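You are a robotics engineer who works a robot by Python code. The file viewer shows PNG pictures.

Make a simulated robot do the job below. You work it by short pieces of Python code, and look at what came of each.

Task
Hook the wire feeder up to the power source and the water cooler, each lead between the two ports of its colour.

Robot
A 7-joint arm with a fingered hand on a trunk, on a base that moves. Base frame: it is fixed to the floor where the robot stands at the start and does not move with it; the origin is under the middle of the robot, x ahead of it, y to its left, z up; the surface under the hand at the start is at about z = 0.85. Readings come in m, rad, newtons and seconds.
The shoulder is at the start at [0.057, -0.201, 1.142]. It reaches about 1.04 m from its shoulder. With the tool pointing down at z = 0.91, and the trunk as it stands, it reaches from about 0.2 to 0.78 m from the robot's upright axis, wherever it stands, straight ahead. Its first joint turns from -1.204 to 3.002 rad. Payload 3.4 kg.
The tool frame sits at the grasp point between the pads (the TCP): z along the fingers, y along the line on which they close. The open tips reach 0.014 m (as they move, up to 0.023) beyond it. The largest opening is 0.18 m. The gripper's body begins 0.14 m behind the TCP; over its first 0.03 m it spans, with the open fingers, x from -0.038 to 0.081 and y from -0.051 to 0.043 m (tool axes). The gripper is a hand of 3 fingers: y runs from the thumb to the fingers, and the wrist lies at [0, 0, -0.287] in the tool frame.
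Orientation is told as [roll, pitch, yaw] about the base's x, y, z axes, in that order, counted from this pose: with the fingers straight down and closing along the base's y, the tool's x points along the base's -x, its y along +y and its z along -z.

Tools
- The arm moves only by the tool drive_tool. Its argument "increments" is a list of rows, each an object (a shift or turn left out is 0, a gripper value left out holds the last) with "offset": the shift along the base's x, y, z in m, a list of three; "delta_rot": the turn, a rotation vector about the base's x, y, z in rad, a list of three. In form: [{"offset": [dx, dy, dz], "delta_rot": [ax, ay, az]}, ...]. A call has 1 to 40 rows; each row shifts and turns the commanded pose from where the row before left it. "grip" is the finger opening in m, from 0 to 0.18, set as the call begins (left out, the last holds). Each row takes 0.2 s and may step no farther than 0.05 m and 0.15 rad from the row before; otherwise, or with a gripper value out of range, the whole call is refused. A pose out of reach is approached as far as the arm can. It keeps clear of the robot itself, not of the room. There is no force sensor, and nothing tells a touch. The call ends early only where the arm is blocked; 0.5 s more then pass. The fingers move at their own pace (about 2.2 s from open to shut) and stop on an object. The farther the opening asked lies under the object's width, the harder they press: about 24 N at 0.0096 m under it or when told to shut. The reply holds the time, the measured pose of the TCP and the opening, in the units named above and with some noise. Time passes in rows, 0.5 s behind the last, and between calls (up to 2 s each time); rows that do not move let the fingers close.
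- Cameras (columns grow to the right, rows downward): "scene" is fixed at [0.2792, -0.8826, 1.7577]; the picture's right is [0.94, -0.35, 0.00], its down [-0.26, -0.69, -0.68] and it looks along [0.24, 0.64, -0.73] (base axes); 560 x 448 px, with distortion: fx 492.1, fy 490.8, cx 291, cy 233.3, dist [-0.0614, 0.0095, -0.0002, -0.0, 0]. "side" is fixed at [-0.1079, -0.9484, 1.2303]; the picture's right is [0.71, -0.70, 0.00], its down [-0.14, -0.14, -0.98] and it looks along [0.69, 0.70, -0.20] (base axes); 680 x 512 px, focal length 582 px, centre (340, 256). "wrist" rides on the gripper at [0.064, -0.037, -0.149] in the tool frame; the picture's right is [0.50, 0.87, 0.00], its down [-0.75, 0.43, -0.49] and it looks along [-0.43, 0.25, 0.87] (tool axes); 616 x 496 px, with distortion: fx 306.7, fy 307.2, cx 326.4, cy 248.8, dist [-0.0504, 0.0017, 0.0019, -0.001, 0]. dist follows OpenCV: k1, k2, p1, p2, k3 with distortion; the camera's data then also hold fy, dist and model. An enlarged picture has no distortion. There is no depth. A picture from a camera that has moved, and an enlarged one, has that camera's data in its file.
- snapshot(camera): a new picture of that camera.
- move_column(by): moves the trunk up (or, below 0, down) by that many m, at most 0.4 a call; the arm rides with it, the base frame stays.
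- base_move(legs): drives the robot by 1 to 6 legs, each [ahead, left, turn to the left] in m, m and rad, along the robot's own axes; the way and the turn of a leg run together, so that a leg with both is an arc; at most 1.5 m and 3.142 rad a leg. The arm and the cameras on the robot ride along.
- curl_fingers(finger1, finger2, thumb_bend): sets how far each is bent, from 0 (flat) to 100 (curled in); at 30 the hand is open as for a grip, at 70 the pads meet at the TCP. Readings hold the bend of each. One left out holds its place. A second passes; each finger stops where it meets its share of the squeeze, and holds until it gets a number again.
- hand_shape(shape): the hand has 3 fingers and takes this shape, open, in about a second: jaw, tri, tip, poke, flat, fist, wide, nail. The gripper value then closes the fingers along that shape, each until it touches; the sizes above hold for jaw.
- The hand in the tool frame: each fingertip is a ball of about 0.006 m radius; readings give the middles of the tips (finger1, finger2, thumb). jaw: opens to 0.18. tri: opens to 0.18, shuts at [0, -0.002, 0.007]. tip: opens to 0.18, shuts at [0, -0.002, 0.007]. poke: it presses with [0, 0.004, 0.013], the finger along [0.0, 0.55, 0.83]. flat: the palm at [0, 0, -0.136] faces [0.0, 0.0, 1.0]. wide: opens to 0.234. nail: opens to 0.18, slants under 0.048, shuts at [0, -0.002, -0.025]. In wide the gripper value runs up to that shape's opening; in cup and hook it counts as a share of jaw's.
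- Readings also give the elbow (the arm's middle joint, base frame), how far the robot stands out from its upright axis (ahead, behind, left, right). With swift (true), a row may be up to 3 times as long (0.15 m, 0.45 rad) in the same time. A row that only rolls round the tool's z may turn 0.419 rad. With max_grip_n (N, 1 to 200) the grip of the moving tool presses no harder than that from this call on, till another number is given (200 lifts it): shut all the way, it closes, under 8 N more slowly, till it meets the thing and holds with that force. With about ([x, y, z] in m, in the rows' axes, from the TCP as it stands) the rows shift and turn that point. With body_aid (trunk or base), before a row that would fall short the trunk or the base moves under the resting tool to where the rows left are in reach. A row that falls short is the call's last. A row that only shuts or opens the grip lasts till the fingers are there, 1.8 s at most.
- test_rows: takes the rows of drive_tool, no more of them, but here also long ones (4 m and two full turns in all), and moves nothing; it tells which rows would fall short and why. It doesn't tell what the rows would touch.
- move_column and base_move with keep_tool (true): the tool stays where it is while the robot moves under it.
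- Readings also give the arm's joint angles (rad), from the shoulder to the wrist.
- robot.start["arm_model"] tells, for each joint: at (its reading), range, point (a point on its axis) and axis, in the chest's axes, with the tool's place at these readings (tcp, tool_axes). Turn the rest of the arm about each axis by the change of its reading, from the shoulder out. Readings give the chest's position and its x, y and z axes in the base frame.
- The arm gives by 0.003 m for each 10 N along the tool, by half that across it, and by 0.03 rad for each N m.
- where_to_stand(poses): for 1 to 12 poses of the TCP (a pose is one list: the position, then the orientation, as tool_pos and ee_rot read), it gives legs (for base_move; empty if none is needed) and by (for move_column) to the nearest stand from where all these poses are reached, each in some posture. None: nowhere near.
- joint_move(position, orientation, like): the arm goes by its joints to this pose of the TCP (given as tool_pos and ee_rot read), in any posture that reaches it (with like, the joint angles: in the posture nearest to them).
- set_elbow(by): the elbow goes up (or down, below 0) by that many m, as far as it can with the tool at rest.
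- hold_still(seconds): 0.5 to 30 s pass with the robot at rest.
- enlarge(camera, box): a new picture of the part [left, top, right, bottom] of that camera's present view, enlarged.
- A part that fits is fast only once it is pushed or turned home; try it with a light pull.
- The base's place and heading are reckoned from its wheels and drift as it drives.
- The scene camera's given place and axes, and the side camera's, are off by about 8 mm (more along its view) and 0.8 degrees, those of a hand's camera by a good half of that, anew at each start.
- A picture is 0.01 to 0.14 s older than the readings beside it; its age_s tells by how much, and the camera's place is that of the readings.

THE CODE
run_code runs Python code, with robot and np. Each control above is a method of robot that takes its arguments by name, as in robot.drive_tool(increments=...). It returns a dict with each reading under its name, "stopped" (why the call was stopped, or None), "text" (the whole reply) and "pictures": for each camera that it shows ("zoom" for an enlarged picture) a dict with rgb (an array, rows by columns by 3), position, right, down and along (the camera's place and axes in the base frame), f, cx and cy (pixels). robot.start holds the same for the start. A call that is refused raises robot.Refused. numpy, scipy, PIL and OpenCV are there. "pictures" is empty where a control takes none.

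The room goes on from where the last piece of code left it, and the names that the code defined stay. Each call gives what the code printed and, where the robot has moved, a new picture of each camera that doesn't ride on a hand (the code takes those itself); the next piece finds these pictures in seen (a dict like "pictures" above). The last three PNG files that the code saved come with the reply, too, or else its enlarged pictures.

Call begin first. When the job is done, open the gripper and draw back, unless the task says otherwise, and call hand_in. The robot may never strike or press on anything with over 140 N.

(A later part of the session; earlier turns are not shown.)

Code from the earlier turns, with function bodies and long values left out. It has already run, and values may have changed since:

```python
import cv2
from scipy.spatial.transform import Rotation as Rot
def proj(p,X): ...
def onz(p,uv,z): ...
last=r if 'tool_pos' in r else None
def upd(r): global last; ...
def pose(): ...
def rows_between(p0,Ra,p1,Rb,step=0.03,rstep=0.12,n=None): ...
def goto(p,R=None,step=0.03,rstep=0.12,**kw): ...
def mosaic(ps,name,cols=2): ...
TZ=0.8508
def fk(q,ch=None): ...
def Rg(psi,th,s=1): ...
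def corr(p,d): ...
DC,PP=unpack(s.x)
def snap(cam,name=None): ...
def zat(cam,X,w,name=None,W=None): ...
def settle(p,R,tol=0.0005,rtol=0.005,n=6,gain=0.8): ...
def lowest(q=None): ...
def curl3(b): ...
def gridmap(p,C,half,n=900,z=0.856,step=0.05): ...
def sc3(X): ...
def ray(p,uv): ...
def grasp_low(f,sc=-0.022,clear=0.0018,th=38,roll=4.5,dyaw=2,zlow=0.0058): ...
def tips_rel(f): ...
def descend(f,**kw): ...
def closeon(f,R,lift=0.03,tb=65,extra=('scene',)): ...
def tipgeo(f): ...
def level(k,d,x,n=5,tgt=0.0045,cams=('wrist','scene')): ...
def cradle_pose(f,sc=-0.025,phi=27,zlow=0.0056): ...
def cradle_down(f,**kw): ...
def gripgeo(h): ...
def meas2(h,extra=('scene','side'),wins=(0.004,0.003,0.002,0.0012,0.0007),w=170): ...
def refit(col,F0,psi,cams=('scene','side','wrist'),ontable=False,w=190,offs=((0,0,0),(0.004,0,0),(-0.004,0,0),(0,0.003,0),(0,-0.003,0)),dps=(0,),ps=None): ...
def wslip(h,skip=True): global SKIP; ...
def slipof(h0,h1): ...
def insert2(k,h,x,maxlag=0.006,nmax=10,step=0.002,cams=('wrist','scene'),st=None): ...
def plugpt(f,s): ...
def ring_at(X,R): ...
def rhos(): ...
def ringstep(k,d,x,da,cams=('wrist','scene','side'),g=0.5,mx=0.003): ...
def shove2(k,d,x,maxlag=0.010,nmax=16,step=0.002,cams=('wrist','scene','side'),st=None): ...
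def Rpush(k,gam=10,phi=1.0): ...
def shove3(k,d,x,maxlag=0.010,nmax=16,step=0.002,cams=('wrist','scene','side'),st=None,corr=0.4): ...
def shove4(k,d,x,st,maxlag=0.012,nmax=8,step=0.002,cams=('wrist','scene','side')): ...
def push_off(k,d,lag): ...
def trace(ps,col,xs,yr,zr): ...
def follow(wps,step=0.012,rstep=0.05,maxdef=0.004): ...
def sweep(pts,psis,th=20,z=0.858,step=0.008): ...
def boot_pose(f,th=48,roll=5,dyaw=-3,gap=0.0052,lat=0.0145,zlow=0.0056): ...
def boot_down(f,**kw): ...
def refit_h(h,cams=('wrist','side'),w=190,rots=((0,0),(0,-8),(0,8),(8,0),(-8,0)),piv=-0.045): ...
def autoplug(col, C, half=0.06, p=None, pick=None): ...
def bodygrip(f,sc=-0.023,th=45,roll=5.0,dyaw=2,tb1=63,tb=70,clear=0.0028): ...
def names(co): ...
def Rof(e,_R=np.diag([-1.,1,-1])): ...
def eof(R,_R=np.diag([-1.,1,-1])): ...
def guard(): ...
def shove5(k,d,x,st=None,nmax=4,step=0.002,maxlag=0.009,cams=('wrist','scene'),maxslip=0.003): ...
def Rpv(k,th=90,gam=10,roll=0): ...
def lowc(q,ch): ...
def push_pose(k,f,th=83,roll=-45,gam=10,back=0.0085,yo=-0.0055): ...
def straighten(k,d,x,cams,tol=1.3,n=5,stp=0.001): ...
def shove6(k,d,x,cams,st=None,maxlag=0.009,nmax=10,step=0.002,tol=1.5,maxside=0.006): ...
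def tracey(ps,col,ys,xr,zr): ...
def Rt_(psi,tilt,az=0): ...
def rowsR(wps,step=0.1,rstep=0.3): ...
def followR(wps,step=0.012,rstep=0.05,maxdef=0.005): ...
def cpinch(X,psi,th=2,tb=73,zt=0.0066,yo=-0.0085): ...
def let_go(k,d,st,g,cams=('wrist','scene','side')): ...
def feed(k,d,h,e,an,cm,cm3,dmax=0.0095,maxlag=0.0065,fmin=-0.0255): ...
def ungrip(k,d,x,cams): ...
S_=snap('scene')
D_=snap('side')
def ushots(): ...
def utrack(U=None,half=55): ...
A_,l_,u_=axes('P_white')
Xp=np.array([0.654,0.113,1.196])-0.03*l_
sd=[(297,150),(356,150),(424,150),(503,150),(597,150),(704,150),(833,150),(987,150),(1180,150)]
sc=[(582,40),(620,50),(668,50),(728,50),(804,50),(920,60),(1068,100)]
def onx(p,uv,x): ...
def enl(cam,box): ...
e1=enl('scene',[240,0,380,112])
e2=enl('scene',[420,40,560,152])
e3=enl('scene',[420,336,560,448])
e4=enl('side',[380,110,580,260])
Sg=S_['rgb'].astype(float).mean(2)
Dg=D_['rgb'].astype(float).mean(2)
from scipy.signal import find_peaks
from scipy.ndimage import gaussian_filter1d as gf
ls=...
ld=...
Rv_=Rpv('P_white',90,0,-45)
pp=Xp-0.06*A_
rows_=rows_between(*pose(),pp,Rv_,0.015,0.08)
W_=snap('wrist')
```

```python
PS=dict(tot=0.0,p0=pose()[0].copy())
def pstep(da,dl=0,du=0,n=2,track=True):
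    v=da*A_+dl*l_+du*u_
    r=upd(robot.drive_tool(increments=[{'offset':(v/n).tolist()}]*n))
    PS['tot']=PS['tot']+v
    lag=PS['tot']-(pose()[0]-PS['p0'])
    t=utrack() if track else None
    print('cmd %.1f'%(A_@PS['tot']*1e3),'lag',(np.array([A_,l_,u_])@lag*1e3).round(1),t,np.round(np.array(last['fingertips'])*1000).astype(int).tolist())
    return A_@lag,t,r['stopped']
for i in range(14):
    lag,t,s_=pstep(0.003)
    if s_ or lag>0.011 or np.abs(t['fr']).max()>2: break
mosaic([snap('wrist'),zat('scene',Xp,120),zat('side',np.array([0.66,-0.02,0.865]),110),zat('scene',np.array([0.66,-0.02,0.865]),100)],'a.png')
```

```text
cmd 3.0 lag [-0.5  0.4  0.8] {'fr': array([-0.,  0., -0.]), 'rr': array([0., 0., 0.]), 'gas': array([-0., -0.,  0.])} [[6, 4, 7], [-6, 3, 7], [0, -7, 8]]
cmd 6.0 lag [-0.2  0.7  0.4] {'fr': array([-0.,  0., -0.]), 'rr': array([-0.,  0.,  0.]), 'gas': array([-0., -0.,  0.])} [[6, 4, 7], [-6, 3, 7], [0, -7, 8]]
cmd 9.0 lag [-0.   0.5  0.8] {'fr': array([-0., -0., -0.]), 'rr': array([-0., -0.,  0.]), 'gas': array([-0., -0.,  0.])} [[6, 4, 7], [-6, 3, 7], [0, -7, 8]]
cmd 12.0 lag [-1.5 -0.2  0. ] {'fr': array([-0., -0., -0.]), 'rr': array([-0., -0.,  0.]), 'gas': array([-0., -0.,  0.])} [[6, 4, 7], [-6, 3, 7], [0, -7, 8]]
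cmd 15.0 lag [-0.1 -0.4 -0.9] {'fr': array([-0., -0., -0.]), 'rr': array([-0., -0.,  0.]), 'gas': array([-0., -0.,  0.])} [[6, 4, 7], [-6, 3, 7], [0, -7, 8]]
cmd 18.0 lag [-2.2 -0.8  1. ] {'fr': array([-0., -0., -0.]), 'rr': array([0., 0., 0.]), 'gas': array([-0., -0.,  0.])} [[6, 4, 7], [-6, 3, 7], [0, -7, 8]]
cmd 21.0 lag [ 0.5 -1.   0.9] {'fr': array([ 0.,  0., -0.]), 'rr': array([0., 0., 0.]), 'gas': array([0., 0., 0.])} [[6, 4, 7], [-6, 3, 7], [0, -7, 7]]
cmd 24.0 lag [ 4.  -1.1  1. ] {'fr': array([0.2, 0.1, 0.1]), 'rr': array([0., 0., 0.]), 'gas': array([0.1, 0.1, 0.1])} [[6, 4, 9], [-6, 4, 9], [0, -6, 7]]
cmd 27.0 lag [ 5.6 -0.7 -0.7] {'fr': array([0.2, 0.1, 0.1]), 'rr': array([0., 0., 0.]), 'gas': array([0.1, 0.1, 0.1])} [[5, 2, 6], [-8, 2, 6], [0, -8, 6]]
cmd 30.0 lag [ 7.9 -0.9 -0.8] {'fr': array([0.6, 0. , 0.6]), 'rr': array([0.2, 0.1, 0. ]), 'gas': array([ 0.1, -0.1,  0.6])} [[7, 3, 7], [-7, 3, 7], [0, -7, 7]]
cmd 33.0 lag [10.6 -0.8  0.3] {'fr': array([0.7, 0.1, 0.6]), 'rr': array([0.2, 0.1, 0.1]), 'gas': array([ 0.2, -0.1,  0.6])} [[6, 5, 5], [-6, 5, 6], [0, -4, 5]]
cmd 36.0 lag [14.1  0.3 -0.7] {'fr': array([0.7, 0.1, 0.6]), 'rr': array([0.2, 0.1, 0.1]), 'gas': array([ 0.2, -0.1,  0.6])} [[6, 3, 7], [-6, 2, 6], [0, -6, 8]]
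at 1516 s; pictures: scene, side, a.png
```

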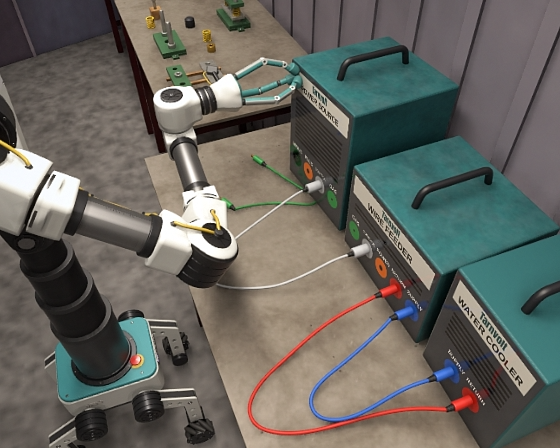

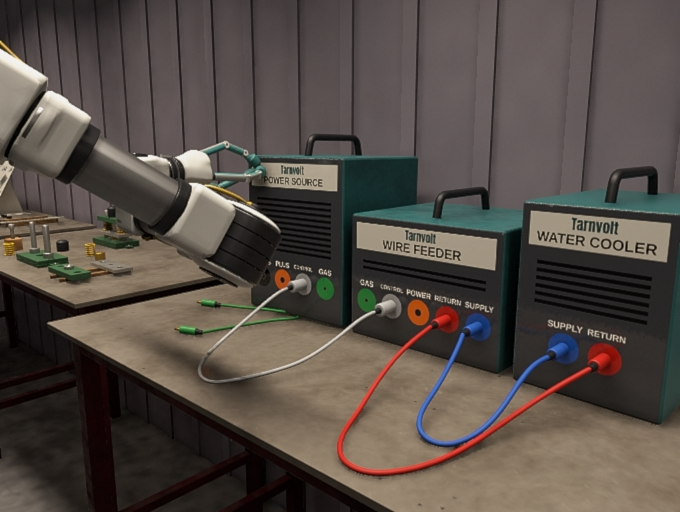

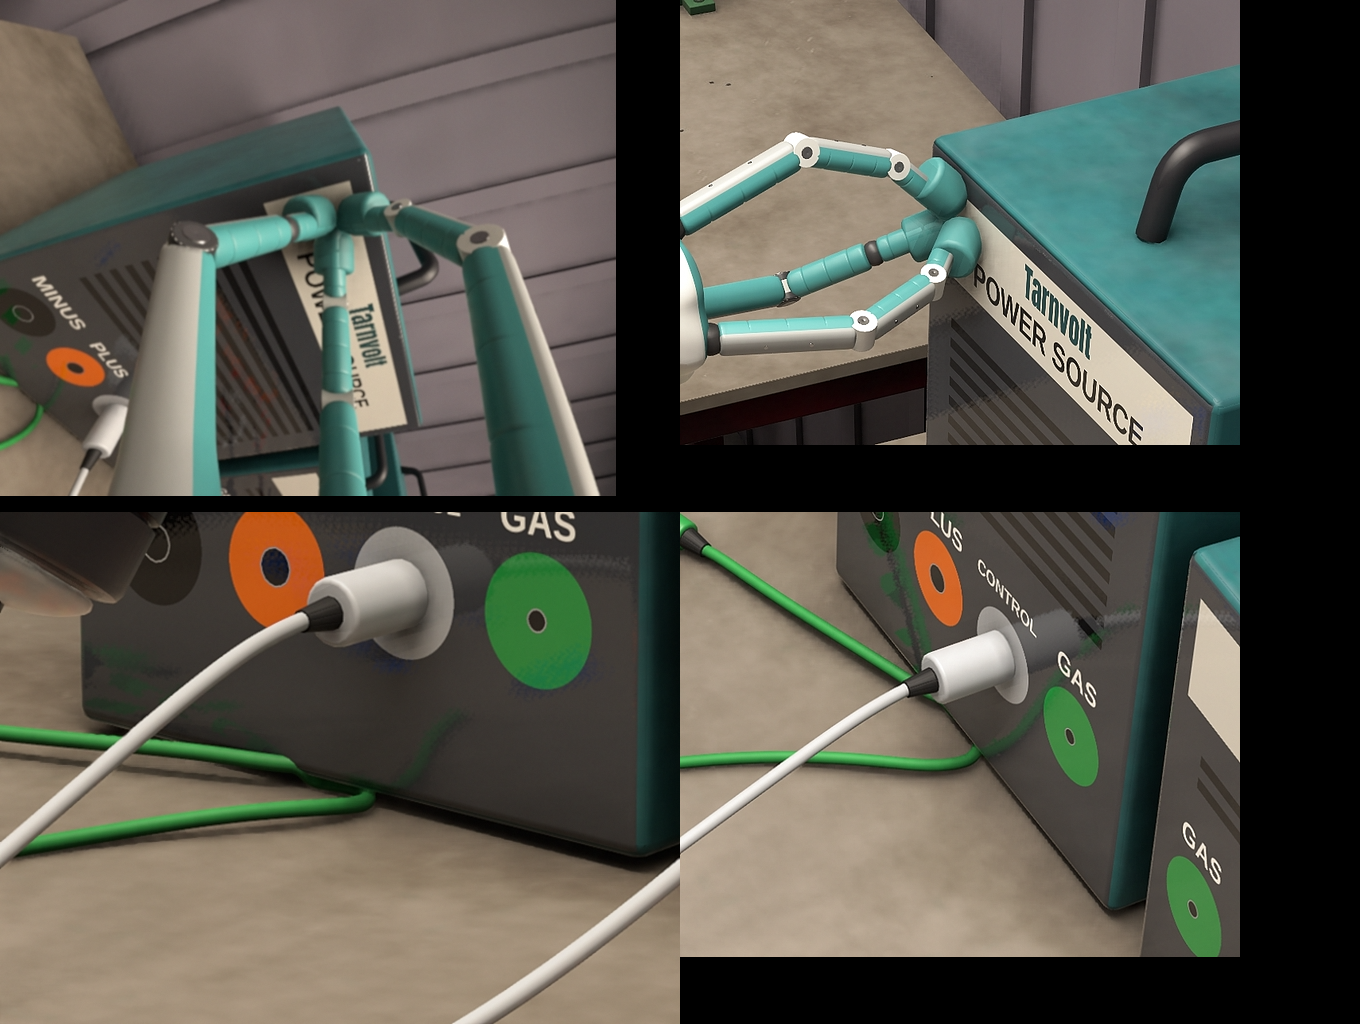

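```python
for i in range(3):
    lag,t,s_=pstep(0.003)
    print(last['joint angles'],last['robot x, y, heading'],last['chest position'])
    if s_ or lag>0.022 or np.abs(t['fr']).max()>3: break
mosaic([snap('wrist'),zat('scene',Xp,120),zat('side',np.array([0.66,-0.02,0.865]),110),zat('scene',np.array([0.66,-0.02,0.865]),100)],'a.png')
print(last['text'])
```

```text
cmd 39.0 lag [17.1  0.1 -0.6] {'fr': array([0.8, 0.1, 0.6]), 'rr': array([0.2, 0.1, 0.1]), 'gas': array([ 0.3, -0. ,  0.6])} [[6, 3, 7], [-6, 2, 6], [0, -6, 8]]
[0.974, 0.335, -1.503, 1.936, -0.571, -1.438, 2.281] [-0.0002, -0.0028, 0.001] [-0.001, -0.0082, 1.3037]
cmd 42.0 lag [19.9 -1.6  0.3] {'fr': array([1.3, 0.1, 1.2]), 'rr': array([1.1, 0.8, 0.1]), 'gas': array([0.5, 0.2, 1.2])} [[7, 4, 7], [-6, 4, 7], [-1, -5, 7]]
[0.974, 0.333, -1.503, 1.932, -0.567, -1.433, 2.279] [-0.0002, -0.0028, 0.001] [-0.0015, -0.0071, 1.3038]
cmd 45.0 lag [24.1 -0.   0.3] {'fr': array([1.6, 0.3, 1.3]), 'rr': array([1.1, 0.8, 0.1]), 'gas': array([0.7, 0.3, 1.2])} [[5, 4, 9], [-6, 3, 8], [0, -5, 9]]
[0.972, 0.332, -1.499, 1.929, -0.567, -1.433, 2.279] [-0.0002, -0.0028, 0.001] [-0.0036, -0.0088, 1.3031]
time: 1518.3
tool_pos: [0.6438, 0.0813, 1.1646]
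ee_rot: [1.565, 0.785, -1.451]
opening: 0.0
shape: fingers
bend: [70.0, 70.0, 70.0]
fingertips: [[0.0048, 0.0037, 0.009], [-0.0063, 0.0033, 0.0082], [-0.0001, -0.0049, 0.0086]]
joint angles: [0.972, 0.332, -1.499, 1.929, -0.567, -1.433, 2.279]
elbow: [0.3318, -0.2967, 1.0929]
joints allow a turn about the tool's z of: [1.571, -6.283]
trunk travel left (down, up): [-0.411, 0.131]
robot x, y, heading: [-0.0002, -0.0028, 0.001]
stands out: [0.662, 0.259, 0.237, 0.364]
chest position: [-0.0036, -0.0088, 1.3031]
chest axes: [[1.0, -0.0001, -0.0059], [0.0001, 1.0, 0.0067], [0.0059, -0.0067, 1.0]]
at 1518 s; pictures: scene, side, a.png
```

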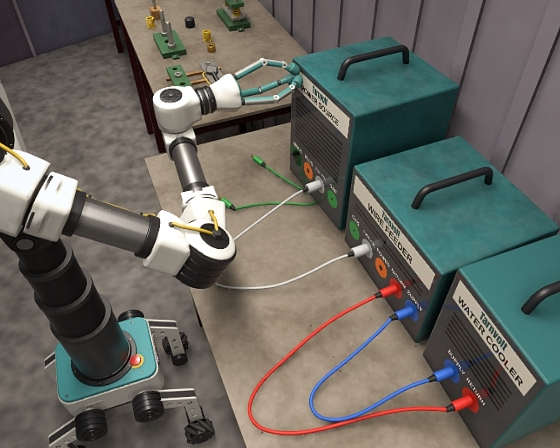

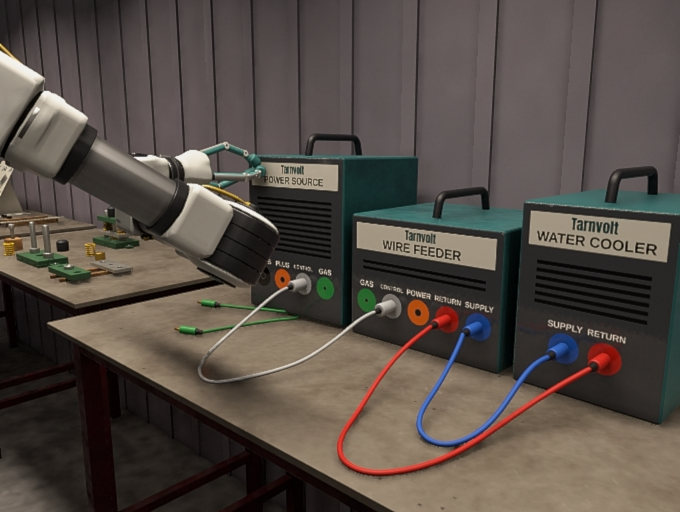

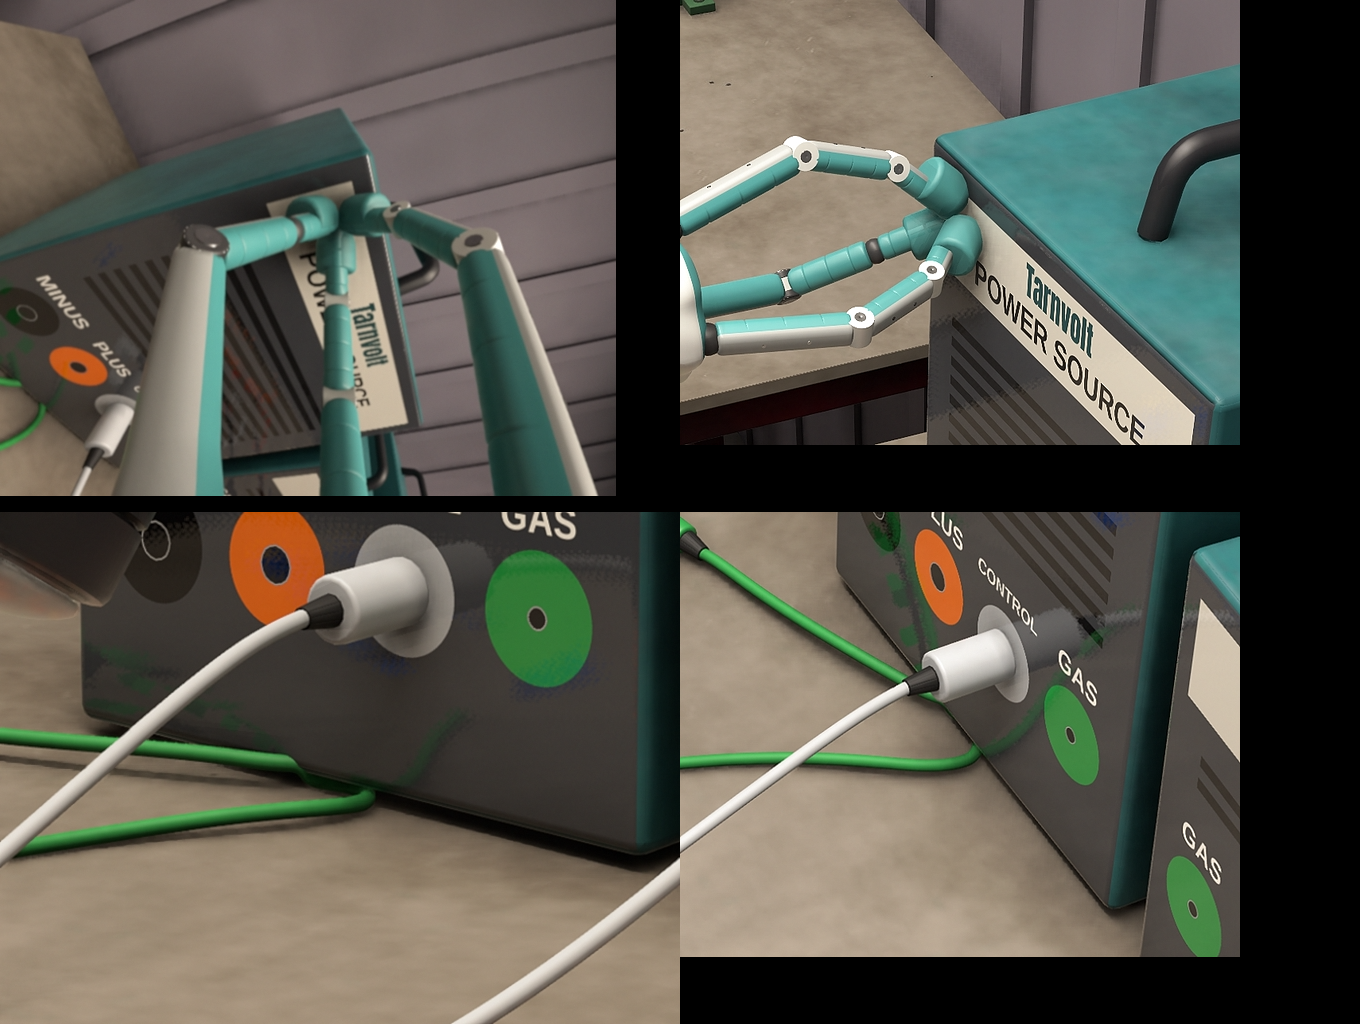

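```python
Xc=np.array([0.663,-0.005,0.857])
zs=[zat('side',Xc,50),zat('scene',Xc,44),zat('wrist',Xc,80)]
mosaic(zs,'a.png')
print(proj(snap('wrist'),Xc))
```

```text
[ 31.9178 394.4077]
at 1518 s; pictures: a.png
```

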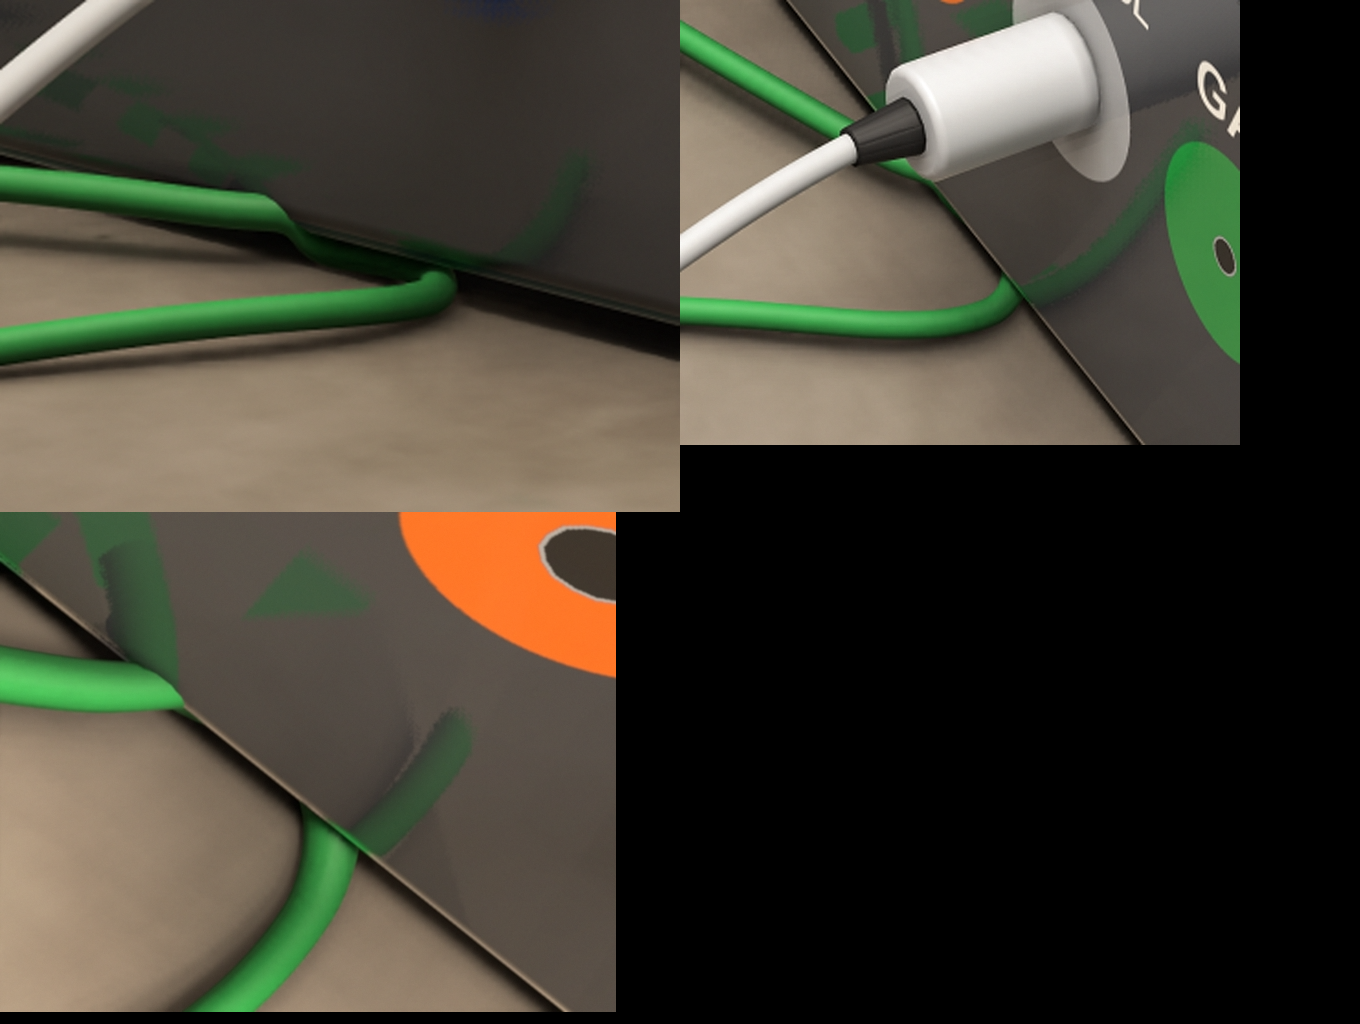

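```python
q_=np.array(last['joint angles']);pf,Rf,_=fk(q_);print('loaded: fk - tool',((pf-pose()[0])*1000).round(1),Rot.from_matrix(Rf@pose()[1].T).as_rotvec().round(4))
# joint-space view: Jacobian row along the push
J=[]
for i in range(7):
    dq=np.zeros(7);dq[i]=1e-4;J.append(A_@(fk(q_+dq)[0]-pf)/1e-4)
print('lever per joint',np.round(J,3))
qs=np.array(robot.start['joint angles']);ps,Rs,_=fk(qs)
for nm,v in (('along',Rs[:,2]),('x',Rs[:,0]),('y',Rs[:,1])):
    J0=[]
    for i in range(7):
        dq=np.zeros(7);dq[i]=1e-4;J0.append(v@(fk(qs+dq)[0]-ps)/1e-4)
    print('start',nm,np.round(J0,3))
```

```text
loaded: fk - tool [-3.8  1.3  3.3] [ 0.0004 -0.0047 -0.002 ]
lever per joint [ 0.134  0.164  0.169 -0.297  0.066  0.001  0.   ]
start along [-0.534 -0.131 -0.271  0.054  0.06   0.     0.   ]
start x [ 0.046 -0.275  0.13   0.197  0.238 -0.09   0.   ]
start y [-0.    -0.503  0.188  0.114  0.108  0.273 -0.   ]
at 1518 s; pictures: none, as the robot has not moved
```

```python
LOG=[]
for i in range(9):
    lag,t,s_=pstep(-0.004)
    LOG.append((lag,t,last['chest position'],last['chest axes'][2],last['joint angles']))
    print('    ',last['chest position'],last['chest axes'][2],last['joint angles'])
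    if A_@(pose()[0]-PS['p0'])<0.012: break
zs=[zat('side',Xc,50),zat('scene',Xc,44),zat('wrist',Xc,80)]
mosaic(zs,'a.png')
```

```text
cmd 41.0 lag [20.1 -0.   0.4] {'fr': array([1.5, 0.3, 1.3]), 'rr': array([1.1, 0.8, 0.1]), 'gas': array([0.6, 0.3, 1.2])} [[5, 4, 9], [-6, 3, 8], [0, -5, 9]]
     [-0.0027, -0.0088, 1.3038] [0.0069, -0.0068, 1.0] [0.97, 0.332, -1.499, 1.932, -0.569, -1.435, 2.276]
cmd 37.0 lag [16.5 -0.1  0.4] {'fr': array([1.4, 0.2, 1.2]), 'rr': array([1.1, 0.8, 0.1]), 'gas': array([0.6, 0.3, 1.2])} [[5, 4, 9], [-6, 4, 9], [0, -5, 9]]
     [-0.0017, -0.0083, 1.3036] [0.0084, -0.006, 0.9999] [0.967, 0.333, -1.497, 1.939, -0.574, -1.44, 2.274]
cmd 33.0 lag [13.8  0.3 -1.5] {'fr': array([1.3, 0.1, 1.2]), 'rr': array([1.1, 0.8, 0.1]), 'gas': array([0.5, 0.3, 1.1])} [[5, 4, 9], [-6, 4, 9], [0, -5, 9]]
     [0.0001, -0.007, 1.3047] [0.0092, -0.0055, 0.9999] [0.963, 0.333, -1.496, 1.943, -0.576, -1.442, 2.272]
cmd 29.0 lag [ 5.8 -0.4 -1. ] {'fr': array([0.8, 0.2, 0.6]), 'rr': array([0.2, 0.1, 0.1]), 'gas': array([0.3, 0. , 0.6])} [[6, 4, 5], [-7, 3, 5], [1, -7, 5]]
     [0.0027, -0.0062, 1.305] [0.011, -0.0047, 0.9999] [0.976, 0.337, -1.506, 1.941, -0.576, -1.445, 2.283]
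cmd 25.0 lag [ 2.2 -1.8 -0.3] {'fr': array([0.8, 0.1, 0.6]), 'rr': array([0.2, 0.1, 0.1]), 'gas': array([ 0.2, -0. ,  0.6])} [[6, 4, 6], [-6, 4, 6], [0, -6, 6]]
     [0.0058, -0.0054, 1.3042] [0.0129, -0.004, 0.9999] [0.97, 0.335, -1.504, 1.948, -0.579, -1.454, 2.278]
cmd 21.0 lag [-1.1 -2.8 -0.7] {'fr': array([0.7, 0.1, 0.6]), 'rr': array([0.2, 0.1, 0.1]), 'gas': array([ 0.2, -0.1,  0.6])} [[5, 4, 7], [-6, 2, 6], [0, -8, 7]]
     [0.0079, -0.003, 1.3048] [0.0141, -0.0028, 0.9999] [0.967, 0.339, -1.504, 1.955, -0.583, -1.454, 2.276]
cmd 17.0 lag [-0.7 -0.7 -0.4] {'fr': array([0.7, 0.1, 0.6]), 'rr': array([0.2, 0.1, 0.1]), 'gas': array([ 0.2, -0.1,  0.6])} [[6, 4, 7], [-6, 4, 8], [-2, -6, 8]]
     [0.0084, -0.0025, 1.3048] [0.0145, -0.0024, 0.9999] [0.962, 0.342, -1.504, 1.965, -0.588, -1.459, 2.274]
cmd 13.0 lag [-1.  -0.8  0.4] {'fr': array([0.7, 0.1, 0.6]), 'rr': array([0.2, 0.1, 0.1]), 'gas': array([ 0.2, -0.1,  0.6])} [[6, 3, 8], [-6, 4, 8], [-2, -6, 8]]
     [0.0084, -0.0026, 1.3048] [0.0145, -0.0024, 0.9999] [0.958, 0.346, -1.506, 1.976, -0.592, -1.466, 2.269]
cmd 9.0 lag [-2.7 -0.1 -0.5] {'fr': array([0.7, 0.1, 0.6]), 'rr': array([0.2, 0.1, 0.1]), 'gas': array([ 0.2, -0.1,  0.6])} [[6, 3, 8], [-6, 4, 8], [-2, -6, 8]]
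     [0.0082, -0.0026, 1.3048] [0.0144, -0.0025, 0.9999] [0.953, 0.344, -1.506, 1.983, -0.597, -1.471, 2.265]
at 1526 s; pictures: scene, side, a.png
```

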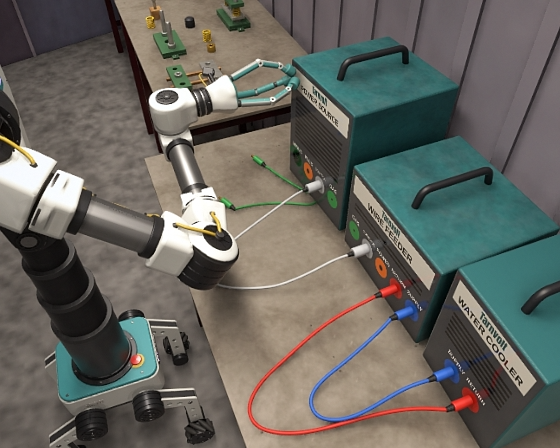

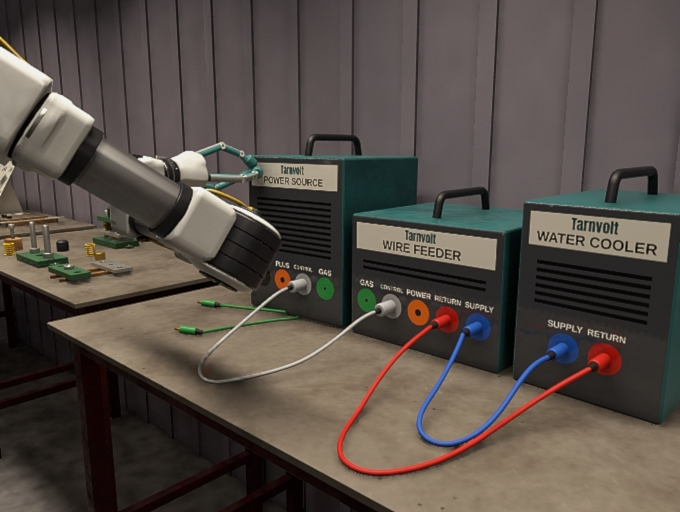

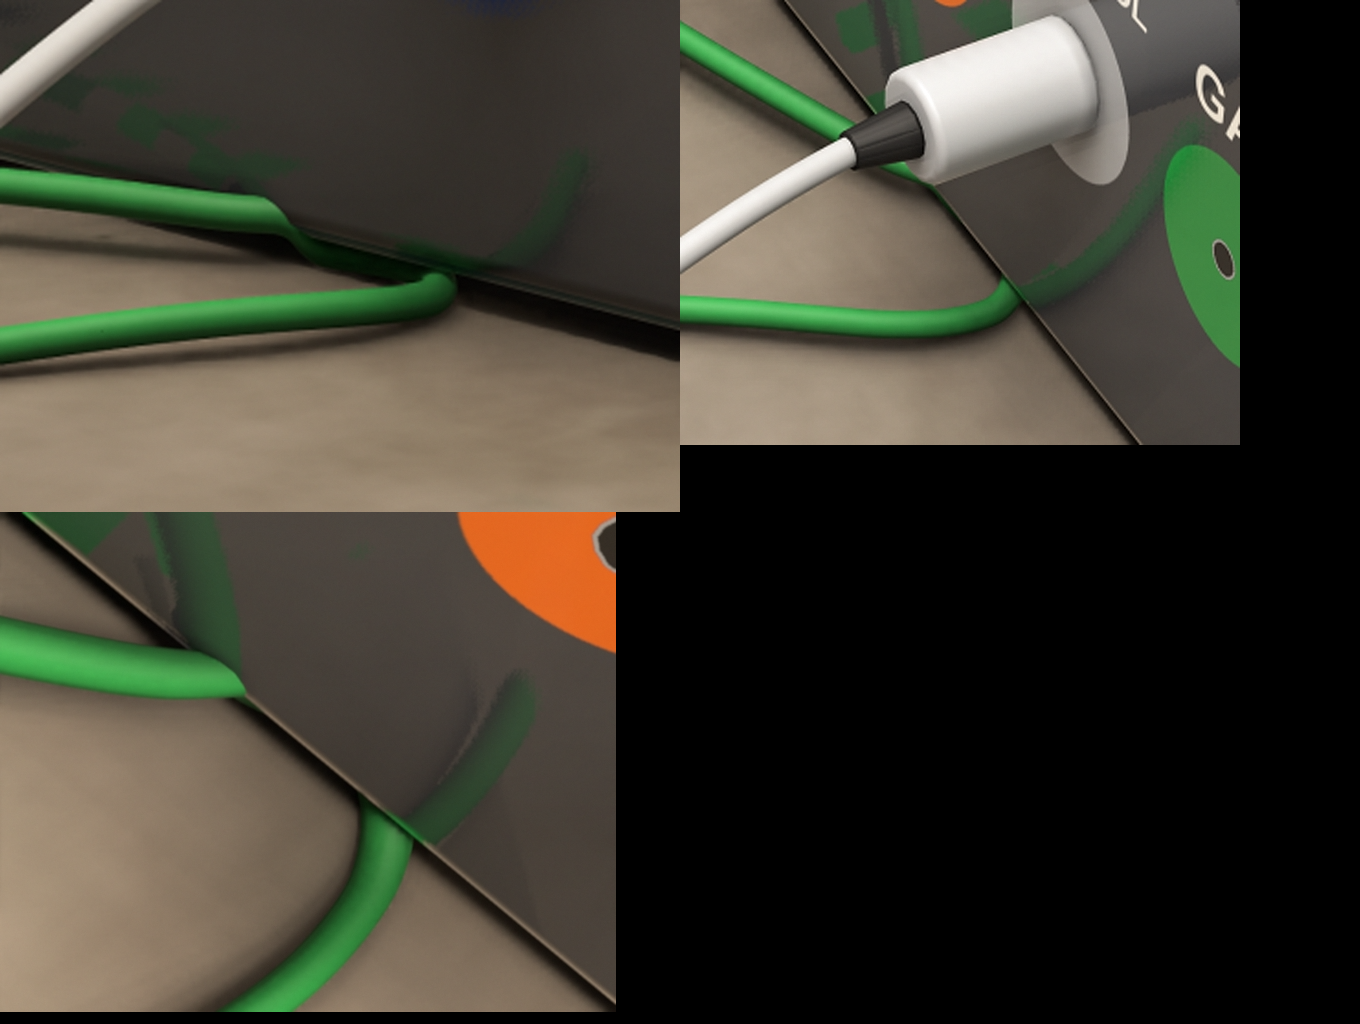

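```python
import linecache,os,glob
ks=sorted([k_ for k_ in linecache.cache if k_.startswith('code')],key=lambda s:int(''.join(c for c in s if c.isdigit()) or 0))
print(ks[-22:])
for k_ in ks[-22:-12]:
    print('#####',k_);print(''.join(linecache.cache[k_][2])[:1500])
print(os.getcwd());fs=sorted(glob.glob('*.png'),key=os.path.getmtime);print(len(fs),fs[-10:])
st_=robot.start['pictures']
mosaic([cv2.resize(st_['scene']['rgb'][100:300,150:400],(750,600),interpolation=cv2.INTER_CUBIC),cv2.resize(st_['side']['rgb'][240:400,130:380],(750,480),interpolation=cv2.INTER_CUBIC)],'a.png')
```

```text
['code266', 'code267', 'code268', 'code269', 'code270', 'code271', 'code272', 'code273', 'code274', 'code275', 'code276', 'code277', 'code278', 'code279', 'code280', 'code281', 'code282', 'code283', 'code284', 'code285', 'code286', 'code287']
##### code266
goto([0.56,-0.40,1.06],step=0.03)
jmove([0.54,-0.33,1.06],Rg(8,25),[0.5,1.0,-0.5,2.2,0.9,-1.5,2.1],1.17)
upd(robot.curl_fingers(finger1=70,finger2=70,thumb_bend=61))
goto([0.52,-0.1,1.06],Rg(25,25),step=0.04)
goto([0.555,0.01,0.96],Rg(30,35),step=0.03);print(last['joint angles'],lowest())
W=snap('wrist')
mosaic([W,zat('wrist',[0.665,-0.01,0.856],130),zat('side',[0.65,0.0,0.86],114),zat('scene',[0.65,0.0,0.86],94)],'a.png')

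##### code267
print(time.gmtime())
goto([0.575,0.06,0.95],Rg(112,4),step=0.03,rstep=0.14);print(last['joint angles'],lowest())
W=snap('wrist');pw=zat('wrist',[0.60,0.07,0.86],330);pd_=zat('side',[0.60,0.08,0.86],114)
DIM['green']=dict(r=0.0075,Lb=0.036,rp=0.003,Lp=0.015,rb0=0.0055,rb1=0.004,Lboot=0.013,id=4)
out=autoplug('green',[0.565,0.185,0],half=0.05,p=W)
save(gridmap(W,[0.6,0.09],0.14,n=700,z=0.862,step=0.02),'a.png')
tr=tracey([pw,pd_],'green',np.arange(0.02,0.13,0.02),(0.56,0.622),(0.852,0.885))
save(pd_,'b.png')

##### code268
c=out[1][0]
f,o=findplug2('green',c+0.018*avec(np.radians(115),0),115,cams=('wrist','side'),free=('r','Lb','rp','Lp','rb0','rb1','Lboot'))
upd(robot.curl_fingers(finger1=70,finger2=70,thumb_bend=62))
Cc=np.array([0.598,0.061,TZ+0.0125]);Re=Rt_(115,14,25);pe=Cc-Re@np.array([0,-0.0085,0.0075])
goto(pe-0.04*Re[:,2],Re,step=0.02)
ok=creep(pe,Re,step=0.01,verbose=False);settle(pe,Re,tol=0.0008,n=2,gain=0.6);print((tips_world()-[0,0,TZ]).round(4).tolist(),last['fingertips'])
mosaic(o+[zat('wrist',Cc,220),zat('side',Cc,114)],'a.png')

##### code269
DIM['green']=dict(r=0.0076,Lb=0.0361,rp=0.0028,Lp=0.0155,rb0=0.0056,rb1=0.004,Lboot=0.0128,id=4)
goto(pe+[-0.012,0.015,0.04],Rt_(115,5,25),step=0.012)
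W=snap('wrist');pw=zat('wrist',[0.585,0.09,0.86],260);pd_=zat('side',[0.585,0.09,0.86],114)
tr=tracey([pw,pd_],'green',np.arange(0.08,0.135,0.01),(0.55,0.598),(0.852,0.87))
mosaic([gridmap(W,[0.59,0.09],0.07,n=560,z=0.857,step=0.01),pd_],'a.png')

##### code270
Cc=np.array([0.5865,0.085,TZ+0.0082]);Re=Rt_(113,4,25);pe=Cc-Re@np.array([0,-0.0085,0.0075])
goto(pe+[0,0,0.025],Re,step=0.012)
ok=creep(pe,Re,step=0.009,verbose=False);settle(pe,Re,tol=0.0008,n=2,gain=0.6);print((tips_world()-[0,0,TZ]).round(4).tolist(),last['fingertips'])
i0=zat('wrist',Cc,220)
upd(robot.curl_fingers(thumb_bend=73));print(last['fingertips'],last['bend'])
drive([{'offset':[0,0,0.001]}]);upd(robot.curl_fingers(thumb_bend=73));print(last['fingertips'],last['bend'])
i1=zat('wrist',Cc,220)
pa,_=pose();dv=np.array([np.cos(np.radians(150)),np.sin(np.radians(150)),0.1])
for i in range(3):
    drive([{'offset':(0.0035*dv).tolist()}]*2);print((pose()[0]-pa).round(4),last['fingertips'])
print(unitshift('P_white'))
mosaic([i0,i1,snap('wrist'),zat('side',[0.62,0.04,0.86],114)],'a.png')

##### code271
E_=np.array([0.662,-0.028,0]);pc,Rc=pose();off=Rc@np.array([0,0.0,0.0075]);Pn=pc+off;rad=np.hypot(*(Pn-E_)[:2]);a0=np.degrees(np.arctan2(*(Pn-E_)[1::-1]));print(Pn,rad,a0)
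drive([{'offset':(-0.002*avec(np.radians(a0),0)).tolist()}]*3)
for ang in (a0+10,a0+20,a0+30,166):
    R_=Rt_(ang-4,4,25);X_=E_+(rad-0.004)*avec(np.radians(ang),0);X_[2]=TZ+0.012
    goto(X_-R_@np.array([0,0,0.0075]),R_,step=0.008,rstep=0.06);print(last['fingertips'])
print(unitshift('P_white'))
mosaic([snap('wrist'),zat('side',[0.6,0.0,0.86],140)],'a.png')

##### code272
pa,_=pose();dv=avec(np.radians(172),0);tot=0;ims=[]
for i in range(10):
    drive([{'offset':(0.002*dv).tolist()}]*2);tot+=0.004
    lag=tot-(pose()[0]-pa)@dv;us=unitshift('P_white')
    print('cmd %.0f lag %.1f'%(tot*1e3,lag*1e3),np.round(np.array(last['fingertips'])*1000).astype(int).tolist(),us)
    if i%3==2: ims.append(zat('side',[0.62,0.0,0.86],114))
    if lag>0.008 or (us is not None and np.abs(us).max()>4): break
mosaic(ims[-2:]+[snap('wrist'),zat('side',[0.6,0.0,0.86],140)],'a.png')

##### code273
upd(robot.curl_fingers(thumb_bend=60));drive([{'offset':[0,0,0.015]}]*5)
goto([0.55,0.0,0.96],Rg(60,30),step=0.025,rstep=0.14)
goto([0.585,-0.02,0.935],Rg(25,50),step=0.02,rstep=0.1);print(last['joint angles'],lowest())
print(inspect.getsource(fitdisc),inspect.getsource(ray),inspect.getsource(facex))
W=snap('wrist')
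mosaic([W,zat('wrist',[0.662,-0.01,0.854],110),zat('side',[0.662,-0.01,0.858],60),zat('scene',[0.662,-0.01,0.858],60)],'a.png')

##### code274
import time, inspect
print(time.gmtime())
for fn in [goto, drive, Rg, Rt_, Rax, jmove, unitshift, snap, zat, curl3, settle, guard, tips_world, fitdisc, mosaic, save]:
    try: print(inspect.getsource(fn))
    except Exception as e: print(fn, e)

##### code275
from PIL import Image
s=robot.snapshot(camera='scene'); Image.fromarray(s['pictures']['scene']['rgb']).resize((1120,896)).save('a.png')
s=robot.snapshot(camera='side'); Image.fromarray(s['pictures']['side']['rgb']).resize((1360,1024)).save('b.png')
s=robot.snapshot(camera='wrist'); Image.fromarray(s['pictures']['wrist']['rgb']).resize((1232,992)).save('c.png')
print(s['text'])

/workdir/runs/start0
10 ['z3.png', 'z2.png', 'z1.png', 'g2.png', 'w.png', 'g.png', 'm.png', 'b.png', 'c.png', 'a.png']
at 1526 s; pictures: a.png
```

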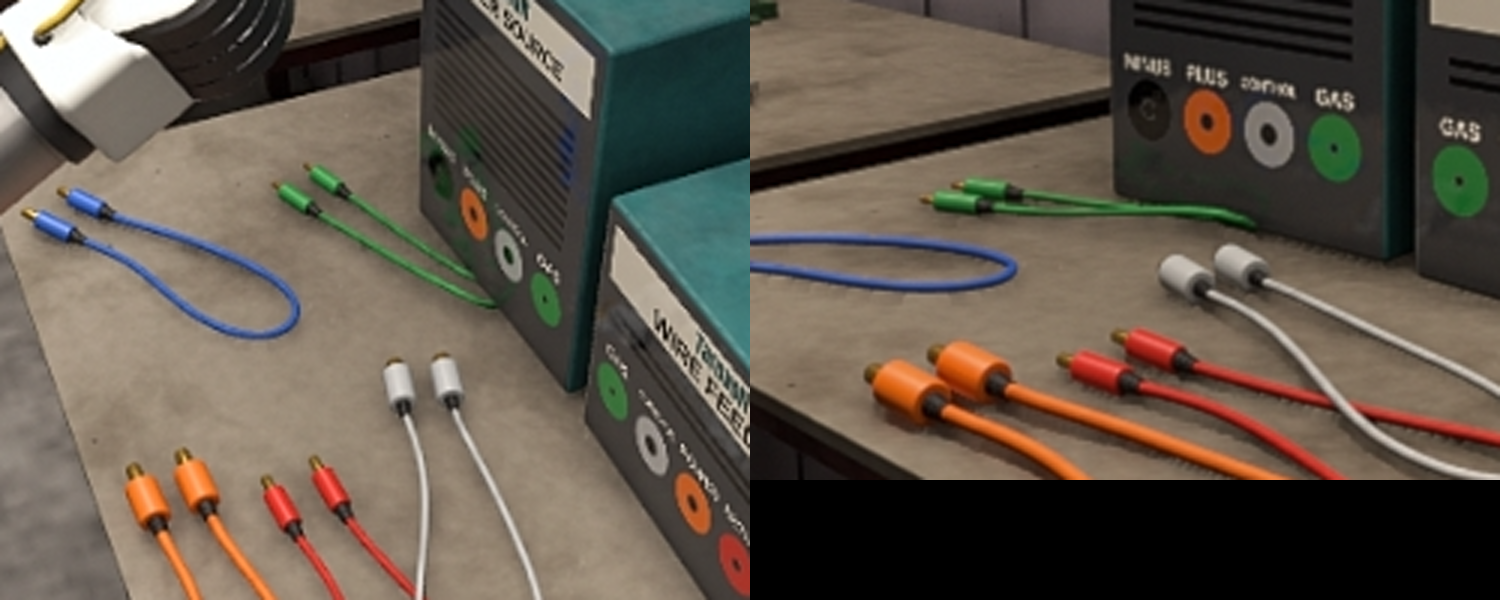

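```python
goto(pose()[0]-0.05*A_,step=0.015)
S_=snap('scene');D_=snap('side')
def cr(im,l,t,r,b,s=8): return cv2.resize(im[t:b,l:r],None,fx=s,fy=s,interpolation=cv2.INTER_CUBIC)
a0=cr(st_['scene']['rgb'],245,148,330,212);a1=cr(S_['rgb'],245,148,330,212)
b0=cr(st_['side']['rgb'],190,285,310,330,5.6);b1=cr(D_['rgb'],190,285,310,330,5.6)
mosaic([a0,a1,b0,b1],'a.png')
def gcen(im,l,t,r,b):
    c=im[t:b,l:r].astype(float);m=np.clip(c[...,1]-np.maximum(c[...,0],c[...,2])-20,0,None);yy,xx=np.mgrid[t:b,l:r];return (m*xx).sum()/m.sum(),(m*yy).sum()/m.sum()
for im in (st_['scene']['rgb'],S_['rgb']):
    uv=gcen(im,249,151,267,166);print(np.round(uv,2),onz(S_,uv,TZ+0.0076).round(4))
```

```text
at [0.5832 0.0766 1.1631] err [-0.0019  0.0026 -0.0023] rot err 0.000 open 0.0
[257.03 159.71] [0.5767 0.1922 0.8584]
[257.58 159.66] [0.5782 0.1919 0.8584]
at 1527 s; pictures: scene, side, a.png
```

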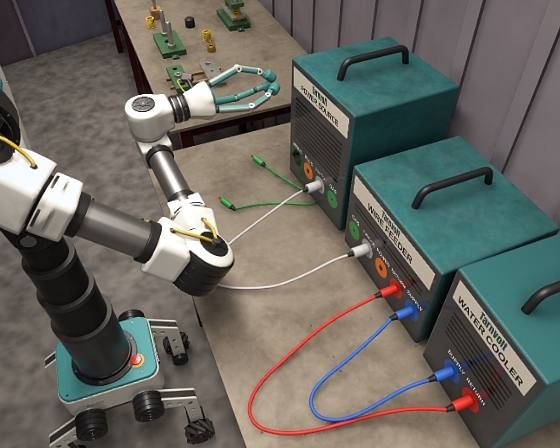

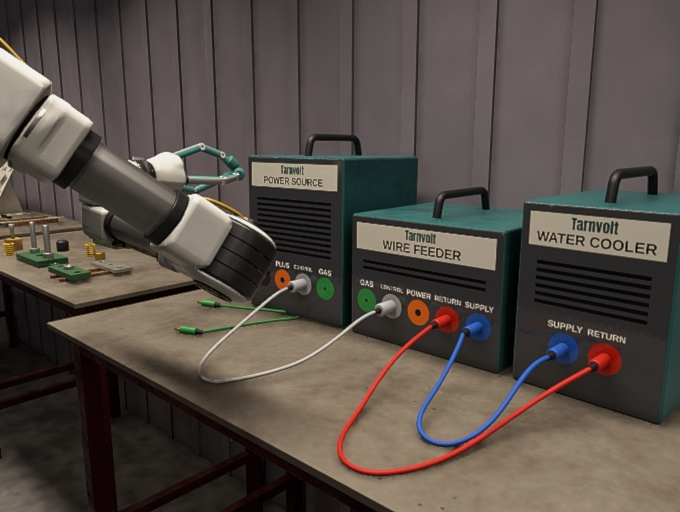

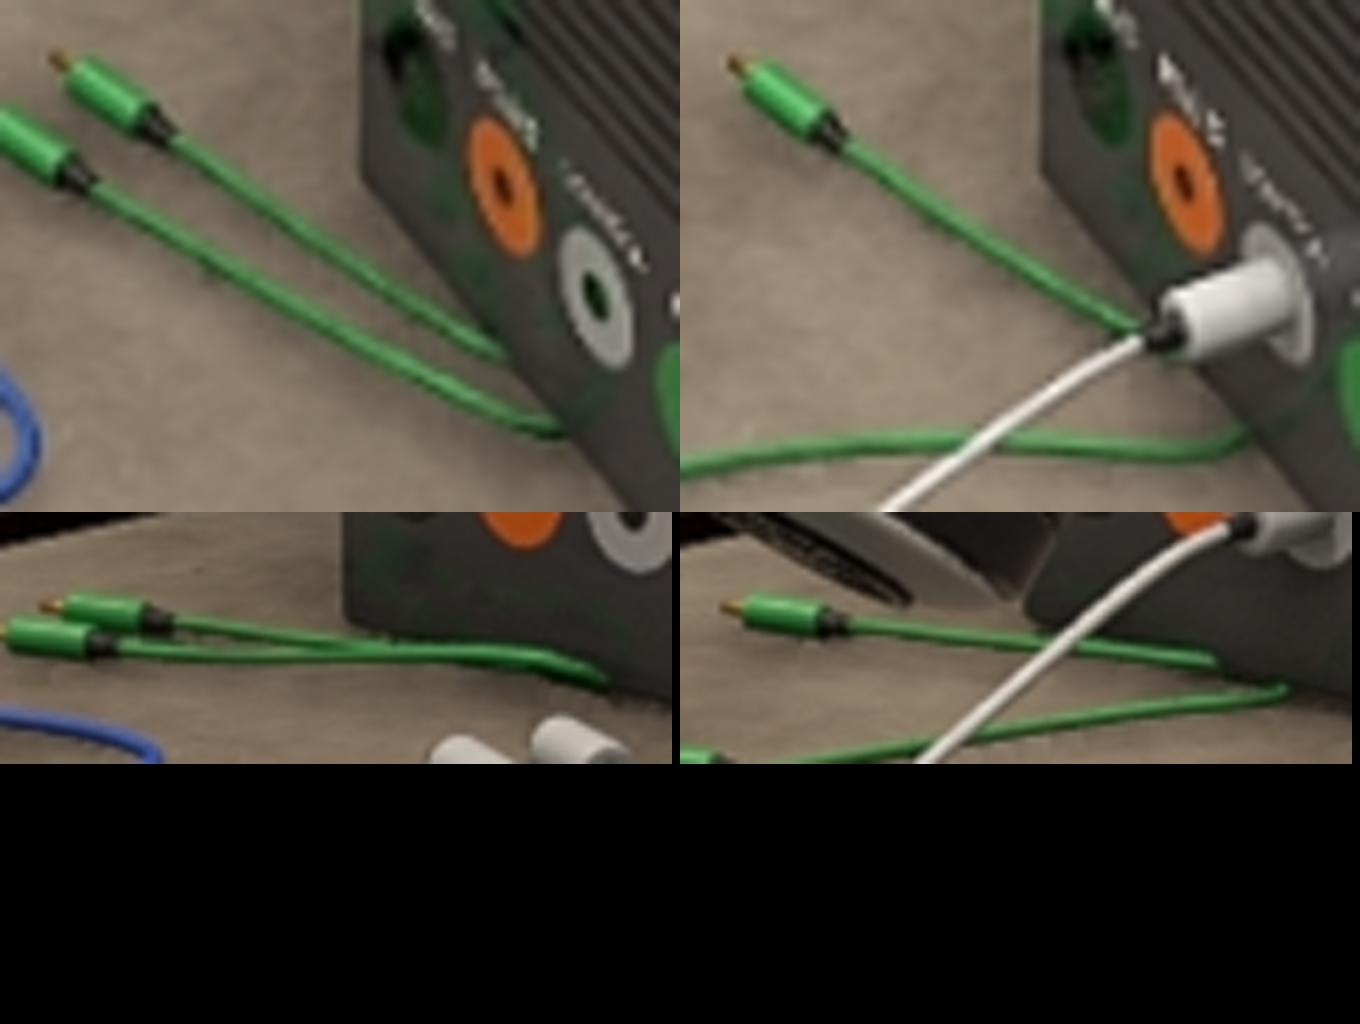

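```python
goto([0.54,0.04,1.12],Rg(20,55),step=0.02,rstep=0.1);print(last['joint angles'],lowest())
upd(robot.curl_fingers(finger1=70,finger2=70,thumb_bend=59))
goto([0.49,0.04,1.02],Rg(70,10),step=0.02,rstep=0.1);print(last['joint angles'],lowest())
goto([0.47,0.05,0.95],Rg(120,-8),step=0.02,rstep=0.1);print(last['joint angles'],lowest())
W_=snap('wrist')
mosaic([W_,gridmap(W_,[0.53,0.03],0.15,n=600,z=0.856,step=0.02)],'a.png')
out=autoplug('green',[0.46,0.04,0],half=0.06,p=W_)
```

```text
at [0.5401 0.0369 1.1219] err [ 0.0001 -0.0031  0.0019] rot err 0.003 open 0.0
[0.707, 0.307, -1.009, 2.423, 0.105, -1.792, 2.429] {'elbow': 0.082, 'wrist': 0.366, 'fore': 0.34}
at [0.4883 0.0419 1.0197] err [-0.0017  0.0019 -0.0003] rot err 0.004 open 0.0197
[1.229, 0.435, -1.208, 2.086, 1.321, -1.745, 1.895] {'elbow': 0.244, 'wrist': 0.384, 'fore': 0.395}
at [0.472  0.0484 0.9499] err [ 0.002  -0.0016 -0.0001] rot err 0.005 open 0.0197
[1.34, 0.286, -1.532, 1.984, 1.285, -1.765, 1.155] {'elbow': 0.269, 'wrist': 0.315, 'fore': 0.326}
blob [0.446  0.0425 0.8584] axis 115 area 589 [15. 38.]
at 1536 s; pictures: scene, side, a.png
```

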